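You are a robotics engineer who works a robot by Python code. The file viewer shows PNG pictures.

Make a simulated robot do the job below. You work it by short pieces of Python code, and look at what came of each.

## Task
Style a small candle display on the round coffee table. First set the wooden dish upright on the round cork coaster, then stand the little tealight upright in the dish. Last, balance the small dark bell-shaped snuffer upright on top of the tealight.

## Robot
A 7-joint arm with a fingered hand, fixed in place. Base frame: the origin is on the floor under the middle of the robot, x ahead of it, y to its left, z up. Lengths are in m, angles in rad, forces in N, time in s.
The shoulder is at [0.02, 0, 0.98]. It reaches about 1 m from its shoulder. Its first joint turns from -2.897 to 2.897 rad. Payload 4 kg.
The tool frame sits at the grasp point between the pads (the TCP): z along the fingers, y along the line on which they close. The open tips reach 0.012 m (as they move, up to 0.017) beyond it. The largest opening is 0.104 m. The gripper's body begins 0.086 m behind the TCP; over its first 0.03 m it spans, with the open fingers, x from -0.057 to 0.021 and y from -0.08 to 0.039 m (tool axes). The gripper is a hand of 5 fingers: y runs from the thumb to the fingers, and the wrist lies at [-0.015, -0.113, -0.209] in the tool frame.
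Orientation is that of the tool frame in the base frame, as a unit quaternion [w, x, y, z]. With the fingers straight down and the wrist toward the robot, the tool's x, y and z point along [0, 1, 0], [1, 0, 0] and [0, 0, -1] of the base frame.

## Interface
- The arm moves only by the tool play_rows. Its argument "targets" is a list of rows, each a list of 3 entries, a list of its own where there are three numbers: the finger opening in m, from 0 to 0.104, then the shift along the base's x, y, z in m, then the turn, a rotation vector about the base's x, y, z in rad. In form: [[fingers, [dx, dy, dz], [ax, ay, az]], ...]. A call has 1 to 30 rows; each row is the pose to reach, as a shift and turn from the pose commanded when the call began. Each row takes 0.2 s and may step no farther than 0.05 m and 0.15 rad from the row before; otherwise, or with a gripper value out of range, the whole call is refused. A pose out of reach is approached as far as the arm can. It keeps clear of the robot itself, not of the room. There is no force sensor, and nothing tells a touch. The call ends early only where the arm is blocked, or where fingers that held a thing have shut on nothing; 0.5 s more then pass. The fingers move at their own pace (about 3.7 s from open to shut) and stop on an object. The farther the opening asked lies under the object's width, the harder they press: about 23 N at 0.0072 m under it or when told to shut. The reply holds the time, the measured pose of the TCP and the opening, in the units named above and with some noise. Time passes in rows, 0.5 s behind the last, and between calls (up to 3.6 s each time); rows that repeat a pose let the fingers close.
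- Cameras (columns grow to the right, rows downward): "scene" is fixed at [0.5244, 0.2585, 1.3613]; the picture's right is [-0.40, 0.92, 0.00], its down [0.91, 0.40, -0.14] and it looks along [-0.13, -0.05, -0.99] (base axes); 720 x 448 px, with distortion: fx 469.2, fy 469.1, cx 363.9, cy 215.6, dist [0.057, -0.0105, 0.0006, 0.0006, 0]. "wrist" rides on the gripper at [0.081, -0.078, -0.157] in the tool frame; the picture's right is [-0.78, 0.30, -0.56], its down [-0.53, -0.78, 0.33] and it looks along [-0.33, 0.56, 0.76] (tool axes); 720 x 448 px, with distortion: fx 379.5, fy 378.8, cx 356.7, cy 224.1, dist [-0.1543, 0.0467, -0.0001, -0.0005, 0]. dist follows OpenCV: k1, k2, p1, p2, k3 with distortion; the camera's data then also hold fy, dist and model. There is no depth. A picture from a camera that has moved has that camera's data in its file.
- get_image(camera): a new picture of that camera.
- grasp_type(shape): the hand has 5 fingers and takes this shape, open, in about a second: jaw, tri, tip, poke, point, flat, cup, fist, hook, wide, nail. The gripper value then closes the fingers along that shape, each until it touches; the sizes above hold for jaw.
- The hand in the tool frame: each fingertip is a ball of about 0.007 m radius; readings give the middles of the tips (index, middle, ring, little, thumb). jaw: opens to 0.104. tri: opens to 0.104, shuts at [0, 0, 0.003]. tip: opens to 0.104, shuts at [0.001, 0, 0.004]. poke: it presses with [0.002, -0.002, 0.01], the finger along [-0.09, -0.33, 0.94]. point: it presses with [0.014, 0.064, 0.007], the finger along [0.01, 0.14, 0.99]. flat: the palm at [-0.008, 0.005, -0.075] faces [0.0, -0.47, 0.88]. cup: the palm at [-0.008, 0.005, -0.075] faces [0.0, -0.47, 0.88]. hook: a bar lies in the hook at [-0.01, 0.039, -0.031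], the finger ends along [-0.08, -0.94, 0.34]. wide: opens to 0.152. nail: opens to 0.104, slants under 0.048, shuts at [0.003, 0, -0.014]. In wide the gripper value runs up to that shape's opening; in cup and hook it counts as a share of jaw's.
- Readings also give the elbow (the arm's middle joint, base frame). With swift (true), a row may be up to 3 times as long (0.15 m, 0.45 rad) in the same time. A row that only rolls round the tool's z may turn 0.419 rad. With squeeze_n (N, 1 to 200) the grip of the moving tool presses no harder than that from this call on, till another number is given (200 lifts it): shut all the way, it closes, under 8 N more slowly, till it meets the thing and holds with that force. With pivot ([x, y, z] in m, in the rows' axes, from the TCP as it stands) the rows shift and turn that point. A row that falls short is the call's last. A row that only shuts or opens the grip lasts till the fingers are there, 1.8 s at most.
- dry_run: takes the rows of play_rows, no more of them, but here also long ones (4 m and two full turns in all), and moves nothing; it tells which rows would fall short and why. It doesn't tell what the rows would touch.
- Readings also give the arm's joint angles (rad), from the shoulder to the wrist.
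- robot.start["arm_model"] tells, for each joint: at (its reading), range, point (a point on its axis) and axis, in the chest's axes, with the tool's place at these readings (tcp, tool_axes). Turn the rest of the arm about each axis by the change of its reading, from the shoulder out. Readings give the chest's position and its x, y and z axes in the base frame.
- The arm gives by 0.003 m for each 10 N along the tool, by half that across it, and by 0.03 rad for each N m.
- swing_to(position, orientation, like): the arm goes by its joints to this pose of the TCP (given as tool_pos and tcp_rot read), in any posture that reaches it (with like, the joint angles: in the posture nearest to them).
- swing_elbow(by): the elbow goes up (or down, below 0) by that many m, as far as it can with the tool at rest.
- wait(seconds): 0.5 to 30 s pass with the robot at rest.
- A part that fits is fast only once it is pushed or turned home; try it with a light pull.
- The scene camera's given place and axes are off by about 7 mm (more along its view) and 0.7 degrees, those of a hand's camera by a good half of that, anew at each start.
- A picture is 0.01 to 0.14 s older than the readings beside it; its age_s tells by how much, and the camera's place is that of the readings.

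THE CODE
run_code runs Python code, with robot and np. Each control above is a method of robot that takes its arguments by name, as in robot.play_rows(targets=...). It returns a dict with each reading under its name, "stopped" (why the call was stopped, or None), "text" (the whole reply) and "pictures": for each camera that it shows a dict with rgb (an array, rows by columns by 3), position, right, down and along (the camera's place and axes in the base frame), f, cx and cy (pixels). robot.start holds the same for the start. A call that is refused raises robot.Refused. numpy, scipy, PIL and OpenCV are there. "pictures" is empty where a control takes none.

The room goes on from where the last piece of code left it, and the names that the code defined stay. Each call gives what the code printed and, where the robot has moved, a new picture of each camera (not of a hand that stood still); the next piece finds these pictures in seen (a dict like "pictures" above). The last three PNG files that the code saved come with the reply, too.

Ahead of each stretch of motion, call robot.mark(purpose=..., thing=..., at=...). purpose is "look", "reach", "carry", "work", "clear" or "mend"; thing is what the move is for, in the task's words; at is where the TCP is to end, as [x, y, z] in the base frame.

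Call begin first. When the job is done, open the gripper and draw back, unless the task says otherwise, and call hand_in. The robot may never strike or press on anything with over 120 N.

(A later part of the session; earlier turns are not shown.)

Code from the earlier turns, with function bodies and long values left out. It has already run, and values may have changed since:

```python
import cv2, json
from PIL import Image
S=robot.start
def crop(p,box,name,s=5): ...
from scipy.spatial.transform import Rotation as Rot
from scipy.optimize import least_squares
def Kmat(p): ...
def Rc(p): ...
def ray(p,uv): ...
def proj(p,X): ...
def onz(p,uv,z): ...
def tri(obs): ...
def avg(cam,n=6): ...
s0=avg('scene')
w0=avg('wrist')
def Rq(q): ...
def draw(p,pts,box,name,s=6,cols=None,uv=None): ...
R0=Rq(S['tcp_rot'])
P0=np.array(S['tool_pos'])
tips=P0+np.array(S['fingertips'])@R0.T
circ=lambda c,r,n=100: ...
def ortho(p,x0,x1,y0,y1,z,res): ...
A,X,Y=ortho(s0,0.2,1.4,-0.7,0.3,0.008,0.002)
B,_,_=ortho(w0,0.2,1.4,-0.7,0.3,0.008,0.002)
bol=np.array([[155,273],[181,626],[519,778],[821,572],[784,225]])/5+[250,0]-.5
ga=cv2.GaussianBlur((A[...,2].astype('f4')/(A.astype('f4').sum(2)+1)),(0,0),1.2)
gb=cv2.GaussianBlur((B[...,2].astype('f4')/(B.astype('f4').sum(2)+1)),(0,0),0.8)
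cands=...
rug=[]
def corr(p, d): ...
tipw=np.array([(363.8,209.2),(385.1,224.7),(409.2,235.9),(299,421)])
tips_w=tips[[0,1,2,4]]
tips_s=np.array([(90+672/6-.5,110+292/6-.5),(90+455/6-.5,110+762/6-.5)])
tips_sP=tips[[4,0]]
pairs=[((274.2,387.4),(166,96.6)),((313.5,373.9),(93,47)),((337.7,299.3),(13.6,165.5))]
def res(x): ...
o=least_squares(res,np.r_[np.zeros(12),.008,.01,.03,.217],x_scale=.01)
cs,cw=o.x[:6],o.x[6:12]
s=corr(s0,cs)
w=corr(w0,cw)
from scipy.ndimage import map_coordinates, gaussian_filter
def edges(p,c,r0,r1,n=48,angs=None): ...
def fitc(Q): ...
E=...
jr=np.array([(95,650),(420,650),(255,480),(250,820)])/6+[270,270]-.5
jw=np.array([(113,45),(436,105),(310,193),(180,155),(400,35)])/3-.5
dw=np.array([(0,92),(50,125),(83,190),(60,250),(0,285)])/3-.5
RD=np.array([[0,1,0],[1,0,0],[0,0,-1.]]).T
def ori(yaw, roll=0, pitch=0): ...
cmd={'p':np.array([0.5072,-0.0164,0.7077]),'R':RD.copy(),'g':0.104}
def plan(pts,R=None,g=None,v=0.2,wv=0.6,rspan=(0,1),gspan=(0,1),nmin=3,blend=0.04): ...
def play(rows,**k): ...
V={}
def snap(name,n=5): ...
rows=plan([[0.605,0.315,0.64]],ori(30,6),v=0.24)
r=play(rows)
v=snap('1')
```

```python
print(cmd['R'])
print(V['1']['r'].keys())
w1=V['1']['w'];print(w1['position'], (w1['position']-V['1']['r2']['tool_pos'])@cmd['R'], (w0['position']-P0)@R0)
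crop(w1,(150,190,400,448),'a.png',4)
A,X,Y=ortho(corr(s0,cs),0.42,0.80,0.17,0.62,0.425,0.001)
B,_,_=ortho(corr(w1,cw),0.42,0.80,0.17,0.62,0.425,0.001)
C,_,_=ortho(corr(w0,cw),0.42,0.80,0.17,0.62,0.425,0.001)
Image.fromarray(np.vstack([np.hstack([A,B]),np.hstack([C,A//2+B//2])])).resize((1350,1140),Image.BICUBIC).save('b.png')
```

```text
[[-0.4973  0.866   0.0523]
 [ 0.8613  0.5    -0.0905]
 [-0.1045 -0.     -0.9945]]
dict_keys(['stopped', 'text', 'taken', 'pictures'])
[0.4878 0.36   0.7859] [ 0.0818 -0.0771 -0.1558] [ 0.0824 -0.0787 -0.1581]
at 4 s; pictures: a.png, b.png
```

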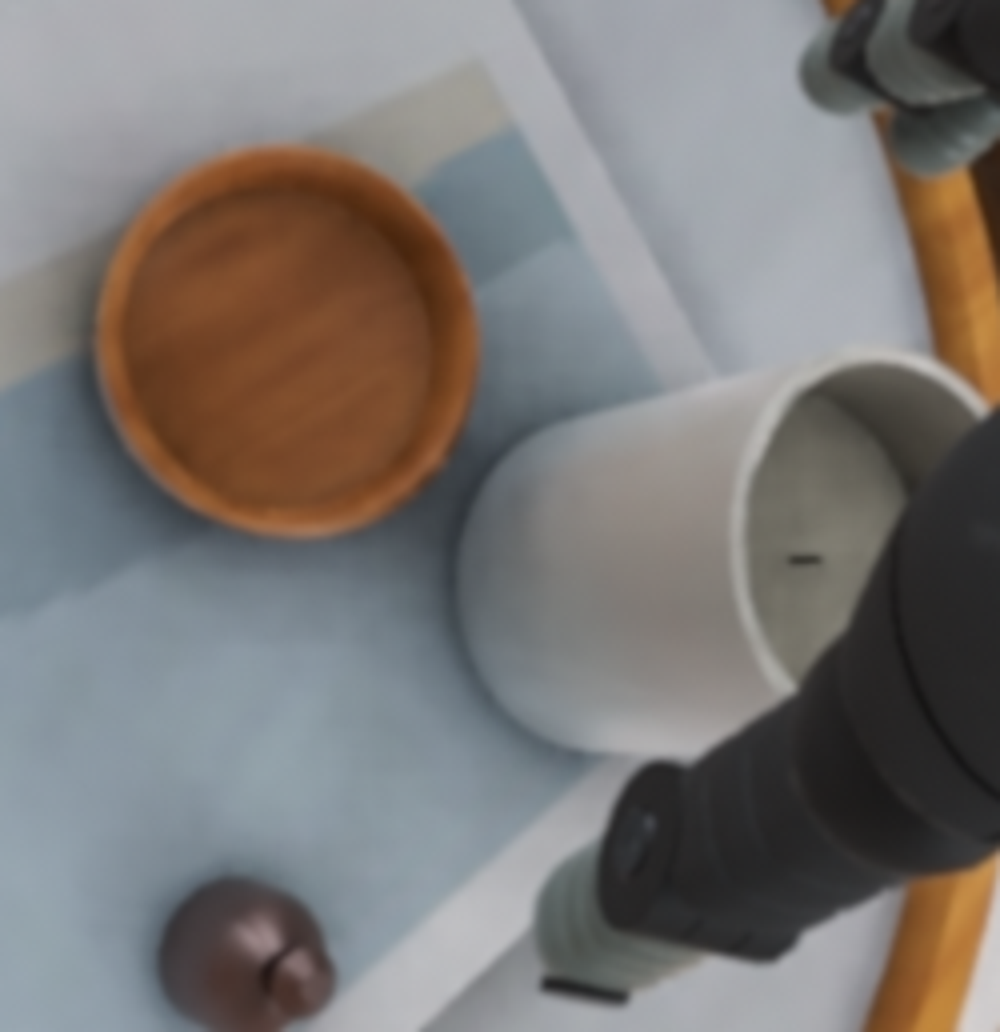

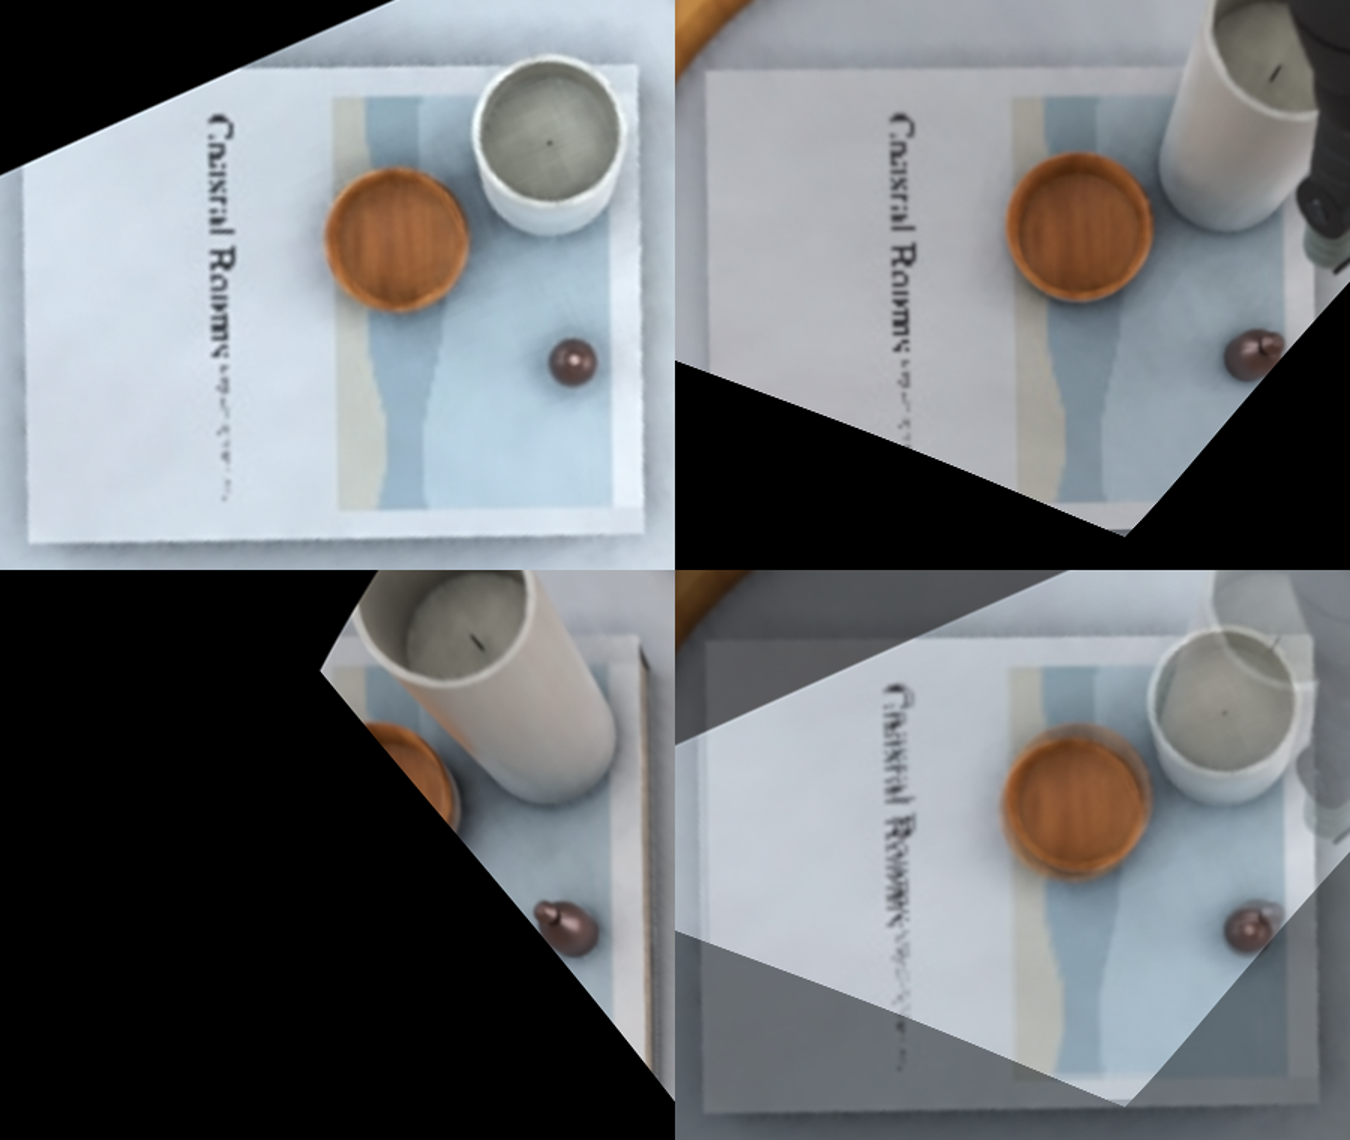

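```python
def match(pa,pb,pts,z,h=14,m=8,res=.001,th=.85,sa=.6,sb=1.0):
    out=[]
    for (x,y) in pts:
        A,X,Y=ortho(pa,x-(h+.5)*res,x+h*res,y-(h+.5)*res,y+h*res,z,res)
        B,_,_=ortho(pb,x-(h+m+.5)*res,x+(h+m)*res,y-(h+m+.5)*res,y+(h+m)*res,z,res)
        if (A.sum(2)==0).any() or (B.sum(2)==0).any(): continue
        a=cv2.GaussianBlur(A.astype('f4'),(0,0),sa);b=cv2.GaussianBlur(B.astype('f4'),(0,0),sb)
        r=cv2.matchTemplate(b,a,cv2.TM_CCOEFF_NORMED);j,i=np.unravel_index(r.argmax(),r.shape)
        if 0<i<2*m and 0<j<2*m and r.max()>th:
            di=.5*(r[j,i-1]-r[j,i+1])/(r[j,i-1]-2*r[j,i]+r[j,i+1]);dj=.5*(r[j-1,i]-r[j+1,i])/(r[j-1,i]-2*r[j,i]+r[j+1,i])
            d=-np.array([j-m+dj,i-m+di])*res
            out.append((proj(pa,[x,y,z])[0],proj(pb,[x+d[0],y+d[1],z])[0]));print((round(x,3),round(y,3)),round(float(r.max()),3),d)
    return out
bp=[(0.8-v/1500,0.62-u/1500) for u,v in [(222,128),(222,170),(222,215),(222,260),(222,305),(222,355),(222,395),(338,100),(365,100),(345,503),(380,503),(425,503)]]
bk={'1':match(corr(s0,cs),corr(w1,cw),bp,.425)}
free=[{'s':(274.2,387.4),'0':(166,96.6),'z':'book'},
      {'s':(313.5,373.9),'0':(93.1,44.8),'1':(150+819/4-.5,190+559/4-.5)},
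      {'s':(337.9,299.3),'0':(13.6,165.5),'1':(150+303/4-.5,190+982/4-.5)},
      {'0':(93.4,52.5),'1':(150+790/4-.5,190+560/4-.5)}]
tipobs=[('0',np.array(S['fingertips'])[[0,1,2,4]],tipw)]
CT=dict(w0);CT['position']=np.array([0.081,-0.078,-0.157])
for k in('right','down','along'):CT[k]=w0[k]@R0
names=['0','1']
def cams(x):
    c={'s':corr(s0,x[:6])}
    for i,n in enumerate(names): c[n]=corr(V[n]['w'],x[6:12]+x[18+6*i:24+6*i])
    return c
tb={}
def res2(x):
    c=cams(x);s=c['s'];zr,bx,bz,br,zb,zt=x[12:18]
    r=[x[:3]/[.007,.007,.01],x[3:6]/.012,x[6:9]/.004,x[9:12]/.007,[(zr-.008)/.004,(bx-.01)/.012,(bz-.03)/.015,(zb-.425)/.05,(zt-.41)/.05]]
    r.append((x[18:].reshape(-1,6)/[.0008,.0008,.0008,.002,.002,.002]).ravel())
    for n,P,uv in tipobs: r.append((proj(corr(CT,x[6:12]),P)-uv).ravel()/1.5)
    r.append((proj(s,tips_sP)-tips_s).ravel()/2)
    r.append((proj(c['0'],onz(s,[a for a,b in rug],zr))-[b for a,b in rug]).ravel()/.5)
    an=np.radians([-90,-30,30,90,150]);r.append((proj(s,np.c_[bx+br*np.cos(an),br*np.sin(an),np.full(5,bz)])-bol).ravel()/.4)
    for n,M in bk.items(): r.append((proj(s,onz(c[n],[b for a,b in M],zb))-[a for a,b in M]).ravel()/.3)
    for n,M in tb.items(): r.append((proj(s,onz(c[n],[b for a,b in M],zt))-[a for a,b in M]).ravel()/.3)
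    for f in free:
        ob=[(c[k],uv) for k,uv in f.items() if k!='z'];X,_=tri(ob)
        if 'z' in f: r.append([(X[2]-zb)/.003])
        for p,uv in ob:r.append((proj(p,X)[0]-uv)/.6)
    return np.concatenate(r)
def solve():
    global o2,CAM,cs,cw
    o2=least_squares(res2,np.r_[o.x,.425,.41,np.zeros(6*len(names))],x_scale=.01,loss='soft_l1',f_scale=2)
    print(o2.x,o2.cost);print(np.sqrt(np.diag(np.linalg.inv(o2.jac.T@o2.jac)))[:18])
    CAM=cams(o2.x);cs,cw=o2.x[:6],o2.x[6:12]
    for f in free: print(tri([(CAM[k],uv) for k,uv in f.items() if k!='z']))
solve()
Ed1=edges(w1,(221.5,274.5),44,53,angs=np.radians(np.arange(-170,40,8)))
for z in(.44,.445,.45,.455):
    c,_=fitc(onz(CAM['s'],E['dish'],z));print(z,c,fitc(onz(CAM['1'],Ed1,z)),np.hypot(*(onz(CAM['0'],dw,z)[:,:2]-c[:2]).T))
```

```text
(0.715, 0.472) 0.981 [ 0.0009 -0.0043]
(0.687, 0.472) 0.976 [ 0.0014 -0.0042]
(0.657, 0.472) 0.987 [ 0.0021 -0.0041]
(0.627, 0.472) 0.979 [ 0.0026 -0.0041]
(0.597, 0.472) 0.991 [ 0.003  -0.0042]
(0.563, 0.472) 0.982 [ 0.0034 -0.004 ]
(0.537, 0.472) 0.992 [ 0.0038 -0.0041]
(0.733, 0.395) 0.994 [ 0.0001 -0.003 ]
(0.733, 0.377) 0.992 [ 0.0001 -0.0028]
[-0.0044 -0.0047  0.0057  0.0064  0.0198 -0.0113  0.005  -0.0006  0.001
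  0.0142  0.0009 -0.0047  0.0081  0.0117  0.068   0.2109  0.4198  0.41
  0.0001 -0.0002  0.0012  0.0008  0.0006 -0.0006 -0.0005 -0.0002 -0.0017
  0.0007 -0.0016 -0.0001] 25.730287066652203
[0.0029 0.0034 0.0028 0.0043 0.0035 0.0025 0.0009 0.0011 0.0014 0.0046
 0.0038 0.0029 0.0036 0.0061 0.0123 0.002  0.0025 0.05  ]
(array([0.7592, 0.1944, 0.4203]), [0.0001745636137579446, 0.00017456361375798714])
(array([0.6882, 0.2527, 0.518 ]), [0.0006002820951211803, 0.0005041826391622228, 0.0005591678929593482])
(array([0.5597, 0.2373, 0.4646]), [0.0003542131668789824, 0.0008486406531119287, 0.0005038447964012506])
(array([0.6895, 0.2531, 0.5058]), [0.00023734236511338726, 0.00023734236511345282])
0.44 [0.6395 0.352  0.0466] (array([0.6408, 0.3516, 0.0473]), np.float64(0.00039839552813220383)) [0.0509 0.0496 0.0456 0.0442 0.0449]
0.445 [0.6389 0.3515 0.0463] (array([0.6386, 0.3517, 0.0466]), np.float64(0.00039253885899924245)) [0.0479 0.0476 0.0458 0.0463 0.0477]
0.45 [0.6382 0.3509 0.046 ] (array([0.6365, 0.3518, 0.0459]), np.float64(0.000386687728459571)) [0.0451 0.0459 0.0463 0.0484 0.0505]
0.455 [0.6376 0.3504 0.0458] (array([0.6343, 0.352 , 0.0452]), np.float64(0.00038084213570305296)) [0.0424 0.0444 0.0469 0.0506 0.0533]
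at 4 s; pictures: none, as the robot has not moved
```

```python
robot.mark(purpose='reach',thing='wooden dish',at=[0.639,0.352,0.438])
r=play(plan([[0.639,0.352,0.59],[0.639,0.352,0.472]],v=0.18))
v=snap('2');v['r2']=r
w2=corr(v['w'],cw)
draw(w2,circ((0.639,0.3517,0.444),.0464),(200,170,480,448),'a.png',4)
```

```text
time: 5.8
tool_pos: [0.6405, 0.3521, 0.4717]
tcp_rot: [0.045, 0.498, 0.865, -0.027]
opening: 0.102
shape: tri
fingertips: [[0.0094, 0.0579, 0.0032], [-0.0094, 0.0596, 0.0037], [-0.0245, -0.0075, -0.0563], [-0.0376, -0.0079, -0.062], [-0.0004, -0.0593, 0.0018]]
joint angles: [-0.609, 1.55, -0.159, 0.981, 0.194, -0.023, -0.098]
elbow: [0.3297, 0.2187, 0.9889]
joints allow a turn about the tool's z of: [1.396, -1.222]
chest position: [-0.0009, 0.0007, 0.9796]
chest axes: [[1.0, 0.0, 0.0], [0.0, 1.0, 0.0], [0.0, 0.0, 1.0]]
stopped None cmd [0.639 0.352 0.472] rot err [-0.0012  0.0015  0.0023]
at 6 s; pictures: scene, wrist, a.png
```

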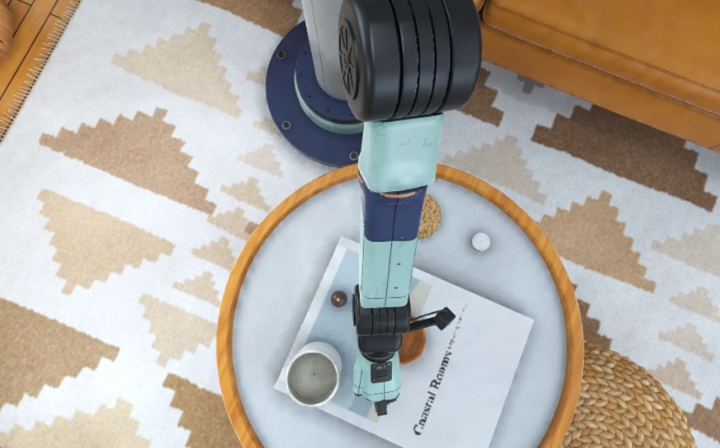

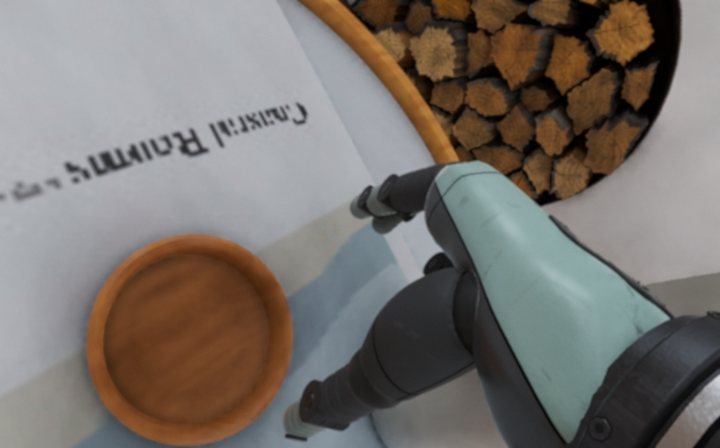

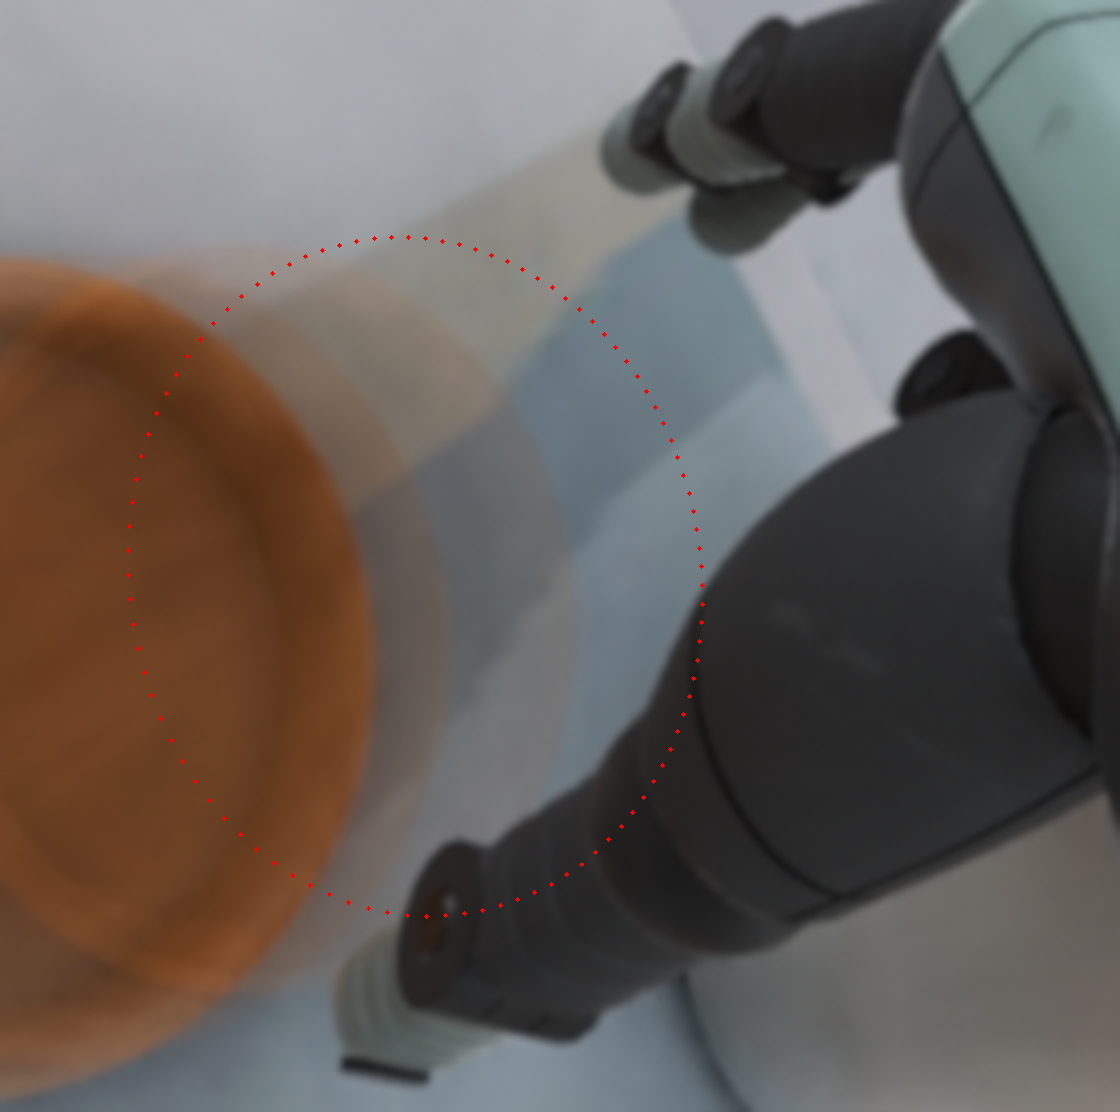

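```python
a_=robot.get_image(camera='wrist')['pictures']['wrist']
r2=V['2']['r2'];v=snap('2');v['r2']=r2
b_=robot.get_image(camera='wrist')['pictures']['wrist']
for q in (a_,v['w'],b_):
    e=edges(q,(189,340),97,111,angs=np.radians(np.arange(-170,40,8)));print(fitc(onz(corr(q,cw),e,.444)))
bk['2']=match(CAM['s'],corr(v['w'],cw),bp[:7],.42,sb=1.3)
names=['0','1','2'];solve()
Ed2=edges(v['w'],(189,340),97,111,angs=np.radians(np.arange(-180,180,8)))
for z in(.44,.443,.446,.45):
    c,_=fitc(onz(CAM['s'],E['dish'],z));print(z,c,fitc(onz(CAM['1'],Ed1,z)),fitc(onz(CAM['2'],Ed2,z)))
c,_=fitc(onz(CAM['2'],Ed2,.444))
draw(CAM['2'],circ((c[0],c[1],0.444),c[2]),(60,200,340,448),'a.png',4)
crop(v['s'],(270,270,470,430),'b.png',5)
```

```text
(array([0.5816, 0.3731, 0.047 ]), np.float64(0.0001097040924887829))
(array([0.5816, 0.3731, 0.047 ]), np.float64(9.241941582777325e-05))
(array([0.5816, 0.3731, 0.047 ]), np.float64(0.0004443956884433557))
(0.715, 0.472) 0.983 [ 0.0039 -0.002 ]
(0.687, 0.472) 0.982 [ 0.0038 -0.002 ]
(0.657, 0.472) 0.982 [ 0.0038 -0.0019]
(0.627, 0.472) 0.985 [ 0.0038 -0.002 ]
(0.597, 0.472) 0.985 [ 0.0037 -0.0022]
[-0.0032 -0.0053  0.0064  0.0043  0.0172 -0.009   0.0042 -0.0007  0.0009
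  0.0141  0.0049 -0.0036  0.0092  0.0154  0.0695  0.2103  0.4209  0.41
  0.0002 -0.0004  0.0015  0.0013  0.0007 -0.0003  0.0001 -0.     -0.001
  0.0002  0.0002 -0.0001 -0.001  -0.0001 -0.0005  0.0003 -0.0015 -0.0001] 29.20890788433681
[0.0028 0.0032 0.0025 0.0037 0.0034 0.0025 0.0009 0.001  0.0014 0.0039
 0.0036 0.0027 0.0035 0.0059 0.0117 0.0019 0.002  0.05  ]
(array([0.7607, 0.1931, 0.4208]), [0.00012361735475337, 0.00012361735475346897])
(array([0.6895, 0.2516, 0.5184]), [0.0005630972908679028, 0.00043556816667777326, 0.0005008047702442119])
(array([0.5612, 0.2364, 0.4646]), [0.0003863956563883507, 0.000820380325183806, 0.00044058048627500755])
(array([0.6908, 0.2519, 0.5062]), [0.00017314785680464556, 0.00017314785680467334])
0.44 [0.6414 0.3509 0.0465] (array([0.6428, 0.3505, 0.0474]), np.float64(0.00041318415263774433)) (array([0.5814, 0.3735, 0.0481]), np.float64(0.0004493269441845972))
0.443 [0.641  0.3505 0.0464] (array([0.6415, 0.3505, 0.0469]), np.float64(0.00040951777781176126)) (array([0.5805, 0.3739, 0.0473]), np.float64(0.00044166810205607126))
0.446 [0.6406 0.3502 0.0462] (array([0.6402, 0.3506, 0.0465]), np.float64(0.0004058533461712052)) (array([0.5796, 0.3743, 0.0465]), np.float64(0.00043401308216467656))
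0.45 [0.6401 0.3498 0.046 ] (array([0.6384, 0.3507, 0.046 ]), np.float64(0.00040097116765764793)) (array([0.5784, 0.3748, 0.0454]), np.float64(0.00042381232877447284))
at 6 s; pictures: a.png, b.png
```

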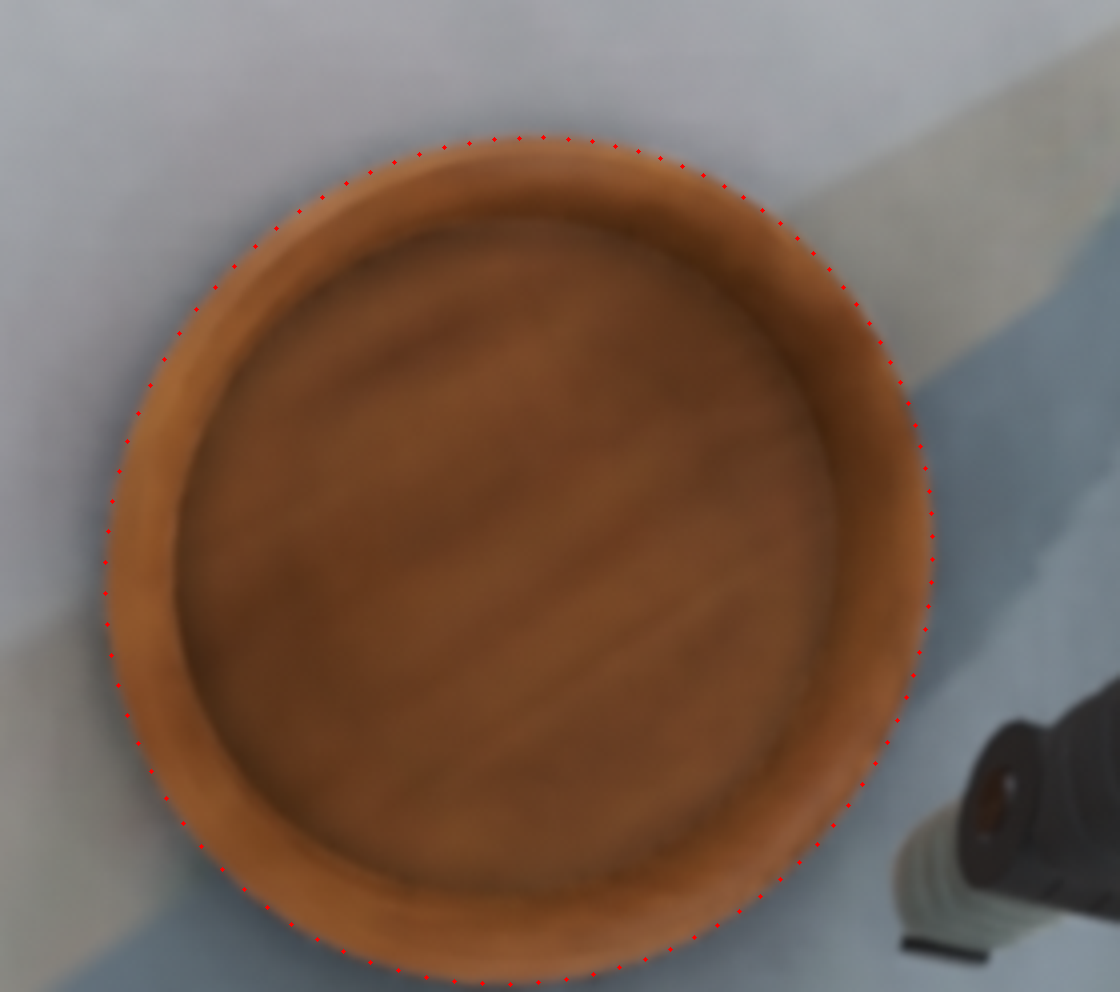

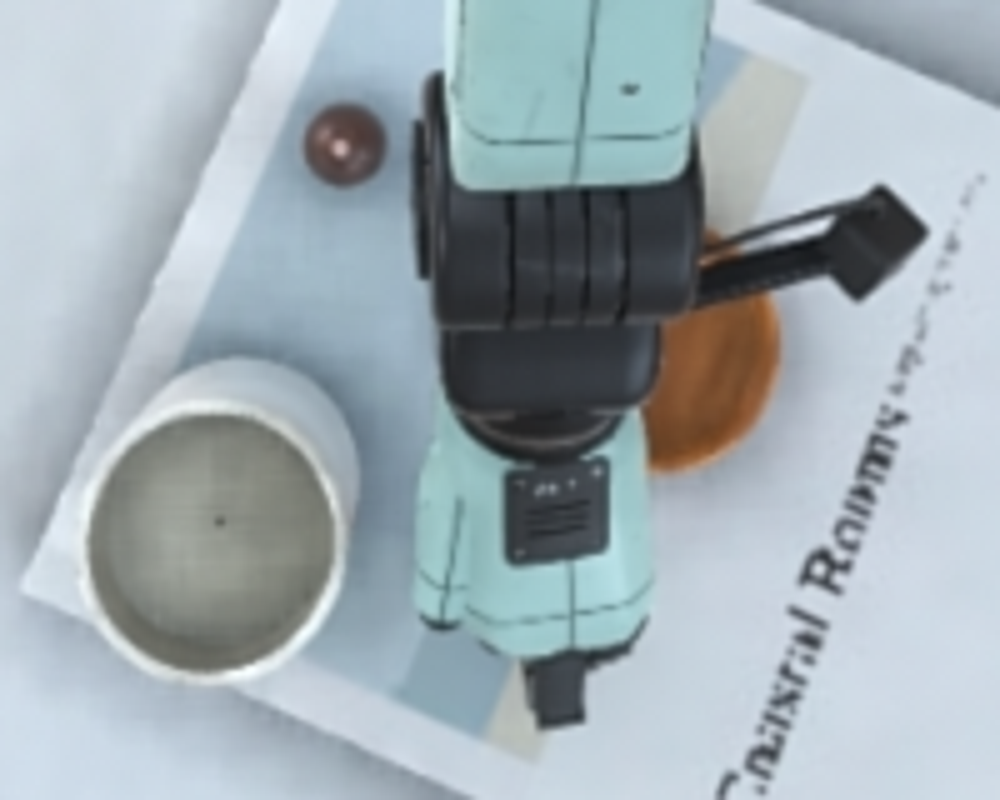

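```python
robot.mark(purpose='reach',thing='wooden dish',at=[0.580,0.374,0.438])
r=play(plan([[0.580,0.374,0.472],[0.580,0.374,0.463]],ori(32,0),v=0.12,blend=.02))
v=snap('3');v['r2']=r
w3=corr(v['w'],cw)
c0=proj(w3,[.58,.374,.4455])[0]
def ring_edges(p,c,rad,angs,w=6):
    im=p['rgb'].astype(float);out=[]
    for a in np.radians(angs):
        e=np.array([np.cos(a),np.sin(a),0]);u0,u1=proj(p,[np.array(c)+rad*e,np.array(c)+(rad+.001)*e]);d=(u1-u0)/np.linalg.norm(u1-u0)
        U=u0+np.arange(-w,w,.1)[:,None]*d
        prof=np.stack([map_coordinates(im[...,k],[U[:,1],U[:,0]],order=1,mode='nearest') for k in range(3)],1)
        g=np.linalg.norm(gaussian_filter(prof,(6,0),order=(1,0),mode='nearest'),axis=1);out.append(U[g.argmax()])
    return np.array(out)
Ed3=ring_edges(w3,(.58,.374,.4455),.0464,np.arange(-60,190,8))
for z in(.443,.4455,.448):print(z,fitc(onz(w3,Ed3,z)))
draw(w3,circ((0.58,0.374,0.4455),.0464),(200,170,480,448),'a.png',4)
```

```text
time: 7.4
tool_pos: [0.5817, 0.3737, 0.4634]
tcp_rot: [0.0, 0.486, 0.874, 0.0]
opening: 0.102
shape: tri
fingertips: [[0.0094, 0.0579, 0.0032], [-0.0094, 0.0596, 0.0037], [-0.0245, -0.0075, -0.0563], [-0.0376, -0.0079, -0.062], [-0.0004, -0.0593, 0.0018]]
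joint angles: [-0.559, 1.501, 0.016, 1.143, 0.12, -0.147, -0.126]
elbow: [0.3413, 0.1994, 1.0068]
joints allow a turn about the tool's z of: [1.745, -1.571]
chest position: [-0.0009, 0.0007, 0.9796]
chest axes: [[1.0, 0.0, 0.0], [0.0, 1.0, 0.0], [0.0, 0.0, 1.0]]
stopped None cmd [0.58  0.374 0.463] rot err [-0.     -0.     -0.0027]
0.443 (array([0.5803, 0.3734, 0.0474]), np.float64(0.0022905493231822095))
0.4455 (array([0.5788, 0.3738, 0.0467]), np.float64(0.0022583693509958917))
0.448 (array([0.5774, 0.3742, 0.0461]), np.float64(0.0022261914784446144))
at 7 s; pictures: scene, wrist, a.png
```

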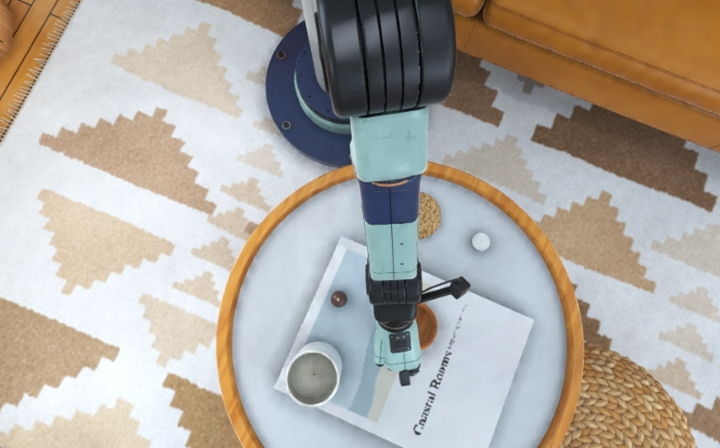

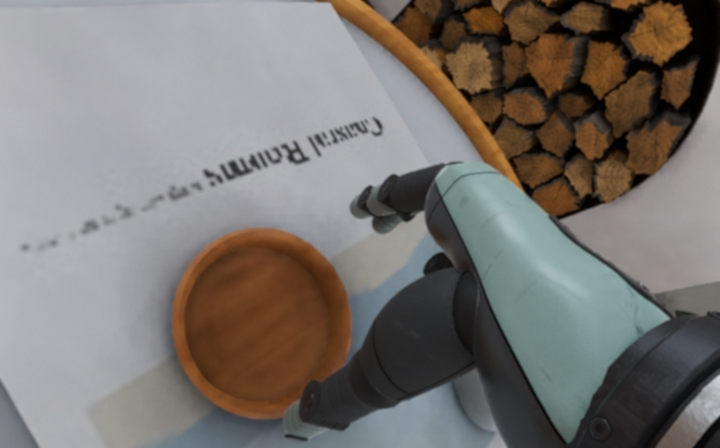

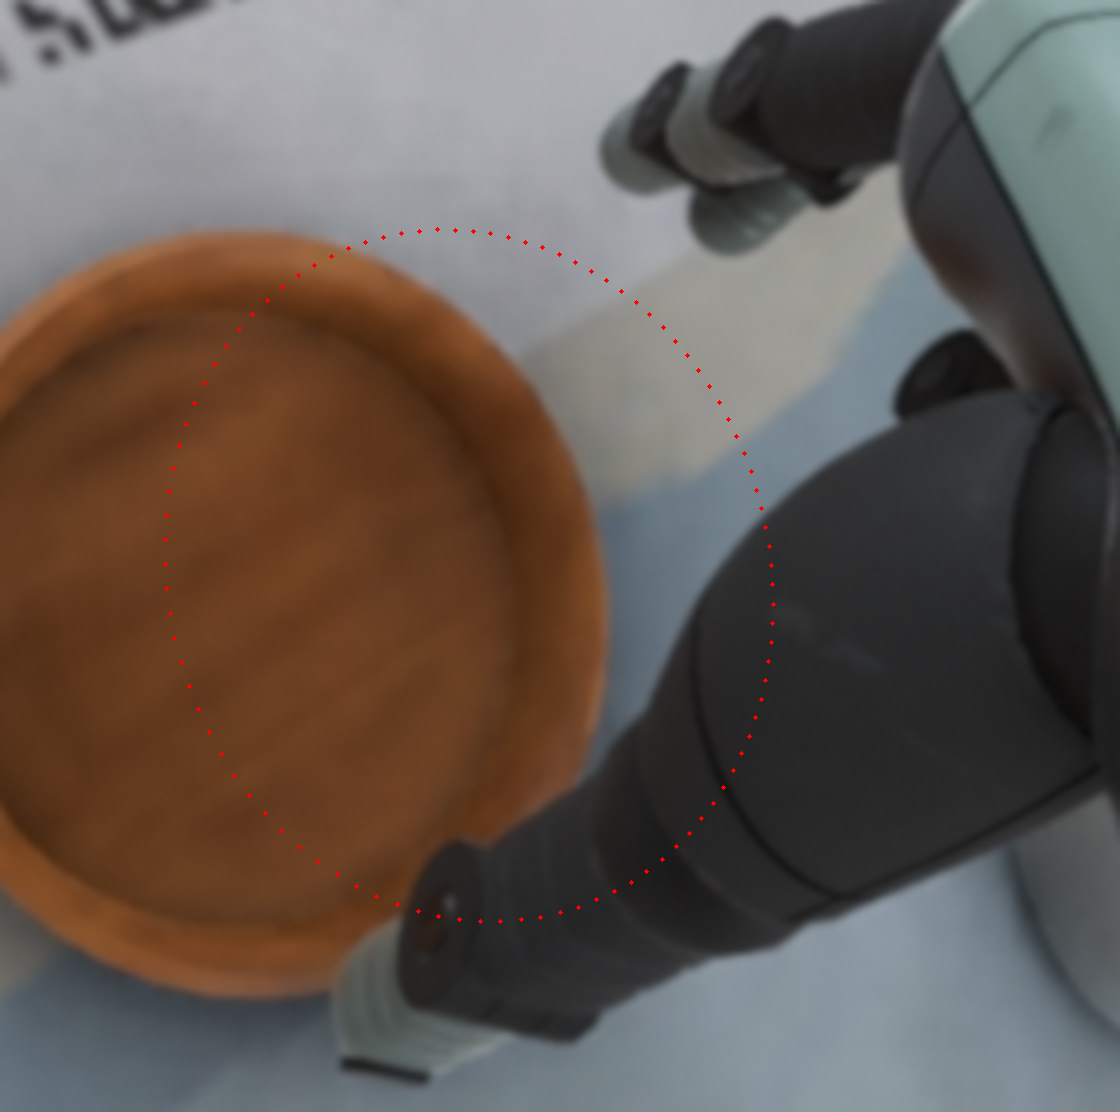

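```python
prev=V['3'];v=snap('3b')
for q in (prev['w'],seen['wrist'],v['w']):
    e=edges(q,(261,323),84,101,angs=np.radians(np.arange(-250,20,8)));print(fitc(onz(corr(q,cw),e,.4455)))
bk['3']=match(CAM['s'],corr(v['w'],cw),bp[:7],.421,sb=1.3)
ims=[ortho(corr(V[n][k],cw if k=='w' else cs),0.48,0.72,0.28,0.50,0.4455,0.0005)[0] for n in('2','3b') for k in 'sw']
Image.fromarray(np.vstack([np.hstack(ims[:2]),np.hstack(ims[2:])])).save('a.png')
```

```text
(array([0.5512, 0.3856, 0.0467]), np.float64(0.0005685127627765276))
(array([0.5512, 0.3856, 0.0467]), np.float64(0.000563073953668379))
(array([0.5512, 0.3856, 0.0467]), np.float64(0.0005528533411892591))
(0.715, 0.472) 0.969 [0.0024 0.0002]
(0.687, 0.472) 0.969 [0.0023 0.0003]
(0.657, 0.472) 0.974 [0.0021 0.0004]
(0.627, 0.472) 0.978 [0.0021 0.0003]
(0.597, 0.472) 0.986 [0.0019 0.0002]
(0.563, 0.472) 0.966 [0.0019 0.0001]
(0.537, 0.472) 0.969 [0.0017 0.0001]
at 7 s; pictures: a.png
```

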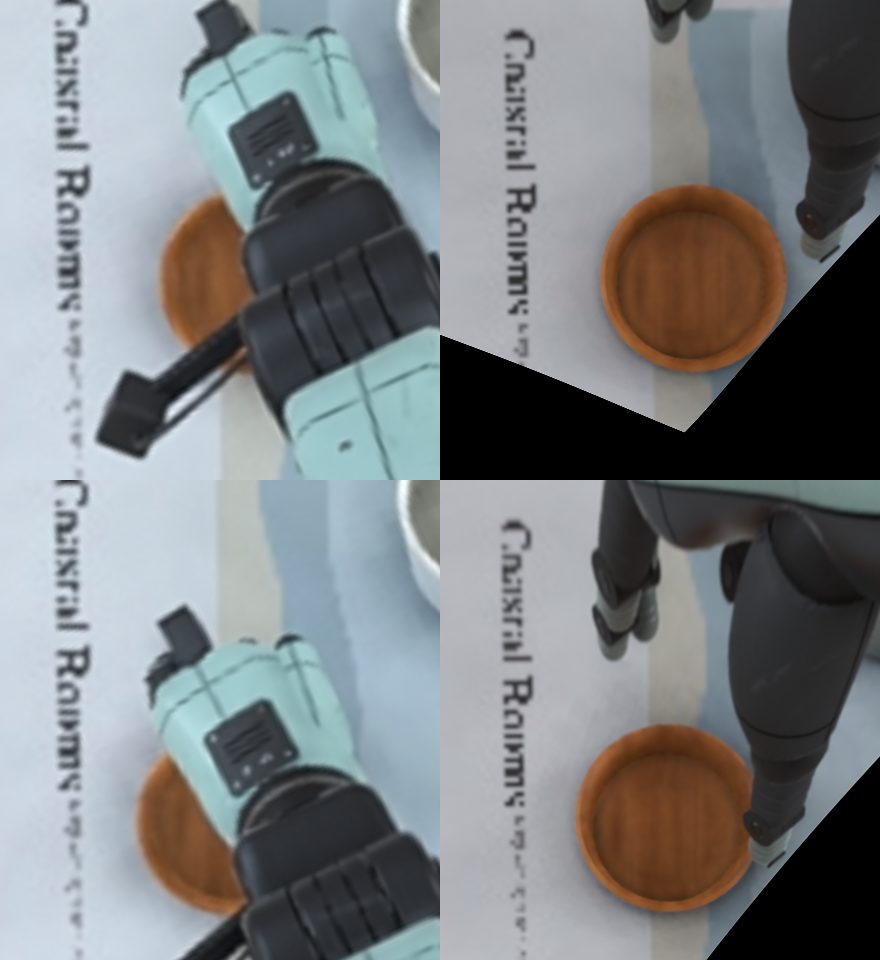

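```python
names=['0','1','2','3'];solve()
Ed3=ring_edges(CAM['3'],(.55,.3856,.4455),.0466,np.arange(-60,150,8))
for z in(.443,.4455,.448):print(z,fitc(onz(CAM['3'],Ed3,z)),fitc(onz(CAM['s'],E['dish'],z))[0],fitc(onz(CAM['1'],Ed1,z))[0])
c,_=fitc(onz(CAM['3'],Ed3,.446))
assert np.hypot(c[0]-.55,c[1]-.3856)<.003
robot.mark(purpose='reach',thing='wooden dish',at=[c[0],c[1],0.439])
rows=plan([[c[0],c[1],0.463],[c[0],c[1],0.439]],v=0.07,blend=.012)
r=play(rows)
v=snap('4');v['r2']=r
w4=corr(v['w'],cw)
draw(w4,circ((c[0],c[1],0.446),.0464),(220,170,500,448),'a.png',4)
```

```text
[-0.003  -0.0056  0.0067  0.0034  0.0169 -0.0084  0.004  -0.0006  0.001
  0.0145  0.0058 -0.0028  0.0096  0.0157  0.0675  0.2105  0.4215  0.41
  0.0002 -0.0005  0.0015  0.0015  0.0005 -0.0003  0.0003 -0.0001 -0.0009
  0.0003  0.0007  0.     -0.0006 -0.0003 -0.0004  0.0005 -0.0009  0.0001
 -0.0006  0.0003 -0.0002 -0.0006 -0.0008 -0.0001] 30.1508350747584
[0.0028 0.0032 0.0024 0.0036 0.0032 0.0025 0.0008 0.001  0.0013 0.0038
 0.0032 0.0026 0.0035 0.0056 0.0112 0.0018 0.0017 0.05  ]
(array([0.7612, 0.1931, 0.421 ]), [0.00013693680979558293, 0.00013693680979567102])
(array([0.6899, 0.2515, 0.5186]), [0.0005303737875871839, 0.00042596095694481746, 0.00048189800362184325])
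(array([0.5618, 0.2365, 0.4646]), [0.0003860333964212119, 0.0008181224073823674, 0.0004387410127662799])
(array([0.6913, 0.2518, 0.5064]), [0.0001682288588752795, 0.00016822885887528535])
0.443 (array([0.5514, 0.3854, 0.0473]), np.float64(0.0007619249615191106)) [0.6416 0.3505 0.0464] [0.6422 0.3505 0.047 ]
0.4455 (array([0.5503, 0.3856, 0.0466]), np.float64(0.0007508719574672866)) [0.6412 0.3502 0.0463] [0.6411 0.3506 0.0466]
0.448 (array([0.5492, 0.3858, 0.046 ]), np.float64(0.0007398212582493539)) [0.6409 0.35   0.0461] [0.64   0.3506 0.0463]
time: 9.0
tool_pos: [0.5495, 0.3846, 0.4387]
tcp_rot: [0.0, 0.486, 0.874, -0.001]
opening: 0.102
shape: tri
fingertips: [[0.0094, 0.0579, 0.0032], [-0.0094, 0.0596, 0.0037], [-0.0245, -0.0075, -0.0563], [-0.0376, -0.0079, -0.062], [-0.0004, -0.0593, 0.0018]]
joint angles: [-0.621, 1.538, -0.009, 1.164, 0.166, -0.206, -0.106]
elbow: [0.3295, 0.2218, 0.9902]
joints allow a turn about the tool's z of: [1.745, -1.571]
chest position: [-0.0009, 0.0007, 0.9796]
chest axes: [[1.0, 0.0, 0.0], [0.0, 1.0, 0.0], [0.0, 0.0, 1.0]]
stopped None cmd [0.5501 0.3856 0.439 ] rot err [-0.0017  0.001  -0.0027]
at 9 s; pictures: scene, wrist, a.png
```

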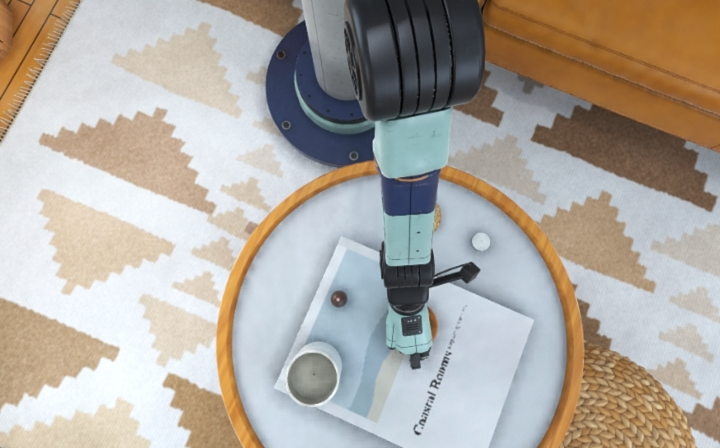

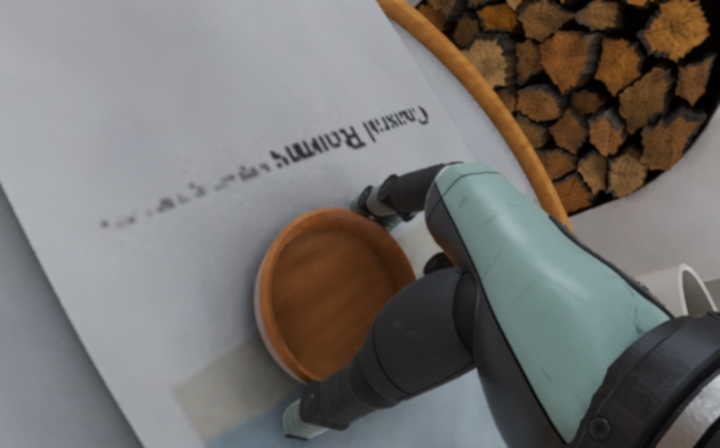

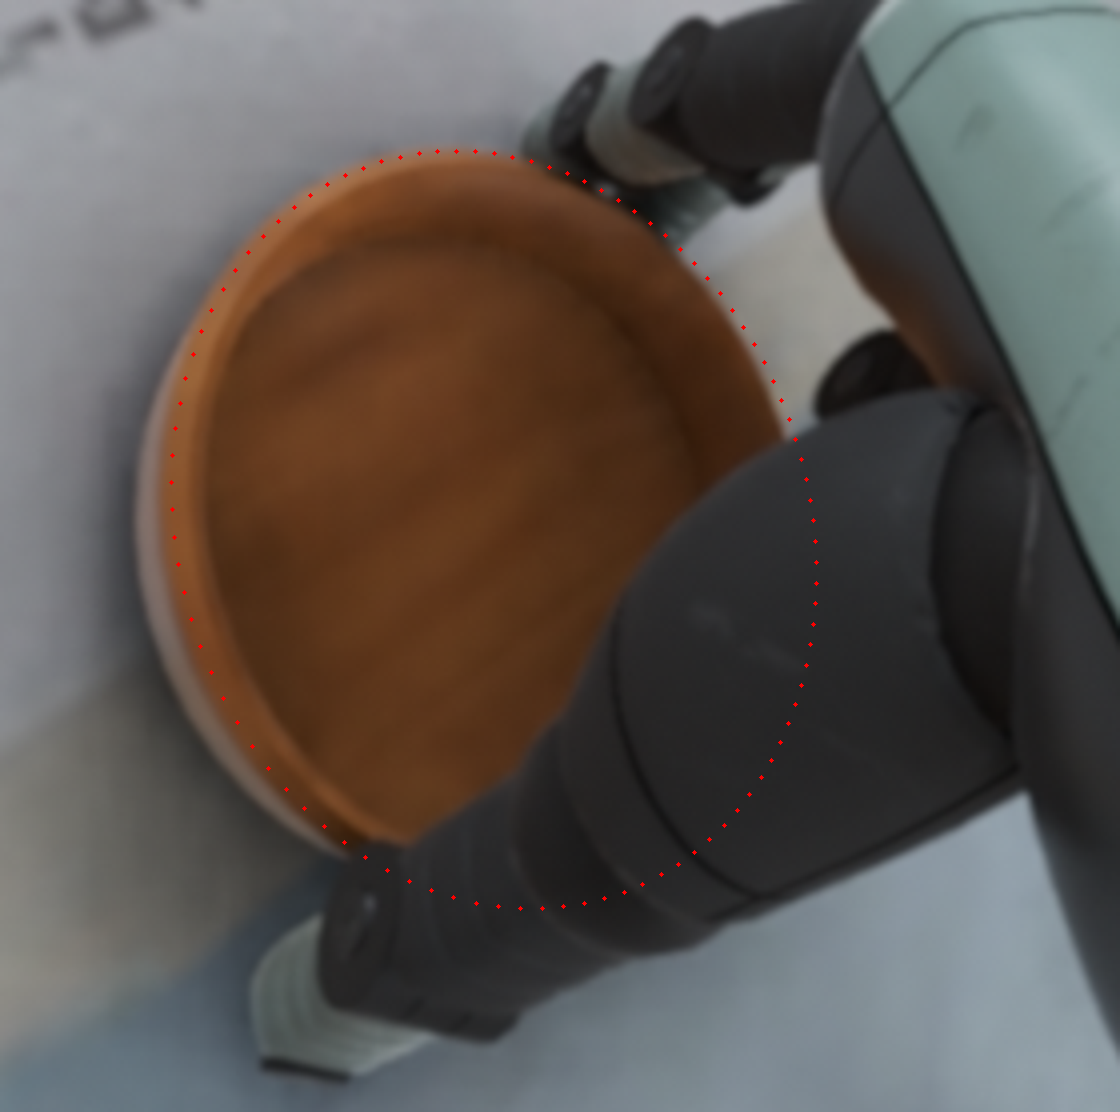

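```python
r=play([[0.08,[0,0,0],[0,0,0]]],squeeze_n=12)
v=snap('5');v['r2']=r
w5=corr(v['w'],cw)
draw(w5,circ((c[0],c[1],0.445),.0464),(220,170,500,448),'a.png',4)
for z in (.40,.405,.41,.415): print(z,fitc(onz(CAM['s'],E['coaster'],z))[0])
crop(w0,(140,75,190,125),'b.png',16)
for uv in [(166,96.6),(161.5,109.5)]:
    d=ray(CAM['0'],uv)[0];t=np.linalg.norm(np.array([.7612,.1931])-CAM['0']['position'][:2])/np.linalg.norm(d[:2]);print(CAM['0']['position']+t*d)
```

```text
time: 10.4
tool_pos: [0.5497, 0.3846, 0.4389]
tcp_rot: [0.0, 0.486, 0.874, -0.001]
opening: 0.0845
shape: tri
fingertips: [[0.0088, 0.0506, 0.0043], [-0.0082, 0.0496, 0.0044], [-0.0255, -0.0077, -0.0612], [-0.0363, -0.0071, -0.0667], [-0.0006, -0.0495, 0.0029]]
joint angles: [-0.621, 1.538, -0.009, 1.166, 0.166, -0.206, -0.106]
elbow: [0.3295, 0.2218, 0.9902]
joints allow a turn about the tool's z of: [1.745, -1.571]
chest position: [-0.0009, 0.0007, 0.9796]
chest axes: [[1.0, 0.0, 0.0], [0.0, 1.0, 0.0], [0.0, 0.0, 1.0]]
stopped None cmd [0.5501 0.3856 0.439 ] rot err [-0.0017  0.001  -0.0027]
0.4 [0.3436 0.3124 0.05  ]
0.405 [0.3445 0.3121 0.0497]
0.41 [0.3454 0.3118 0.0495]
0.415 [0.3464 0.3115 0.0492]
[0.7613 0.1929 0.4211]
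[0.761  0.1937 0.3906]
at 10 s; pictures: scene, wrist, a.png, b.png
```

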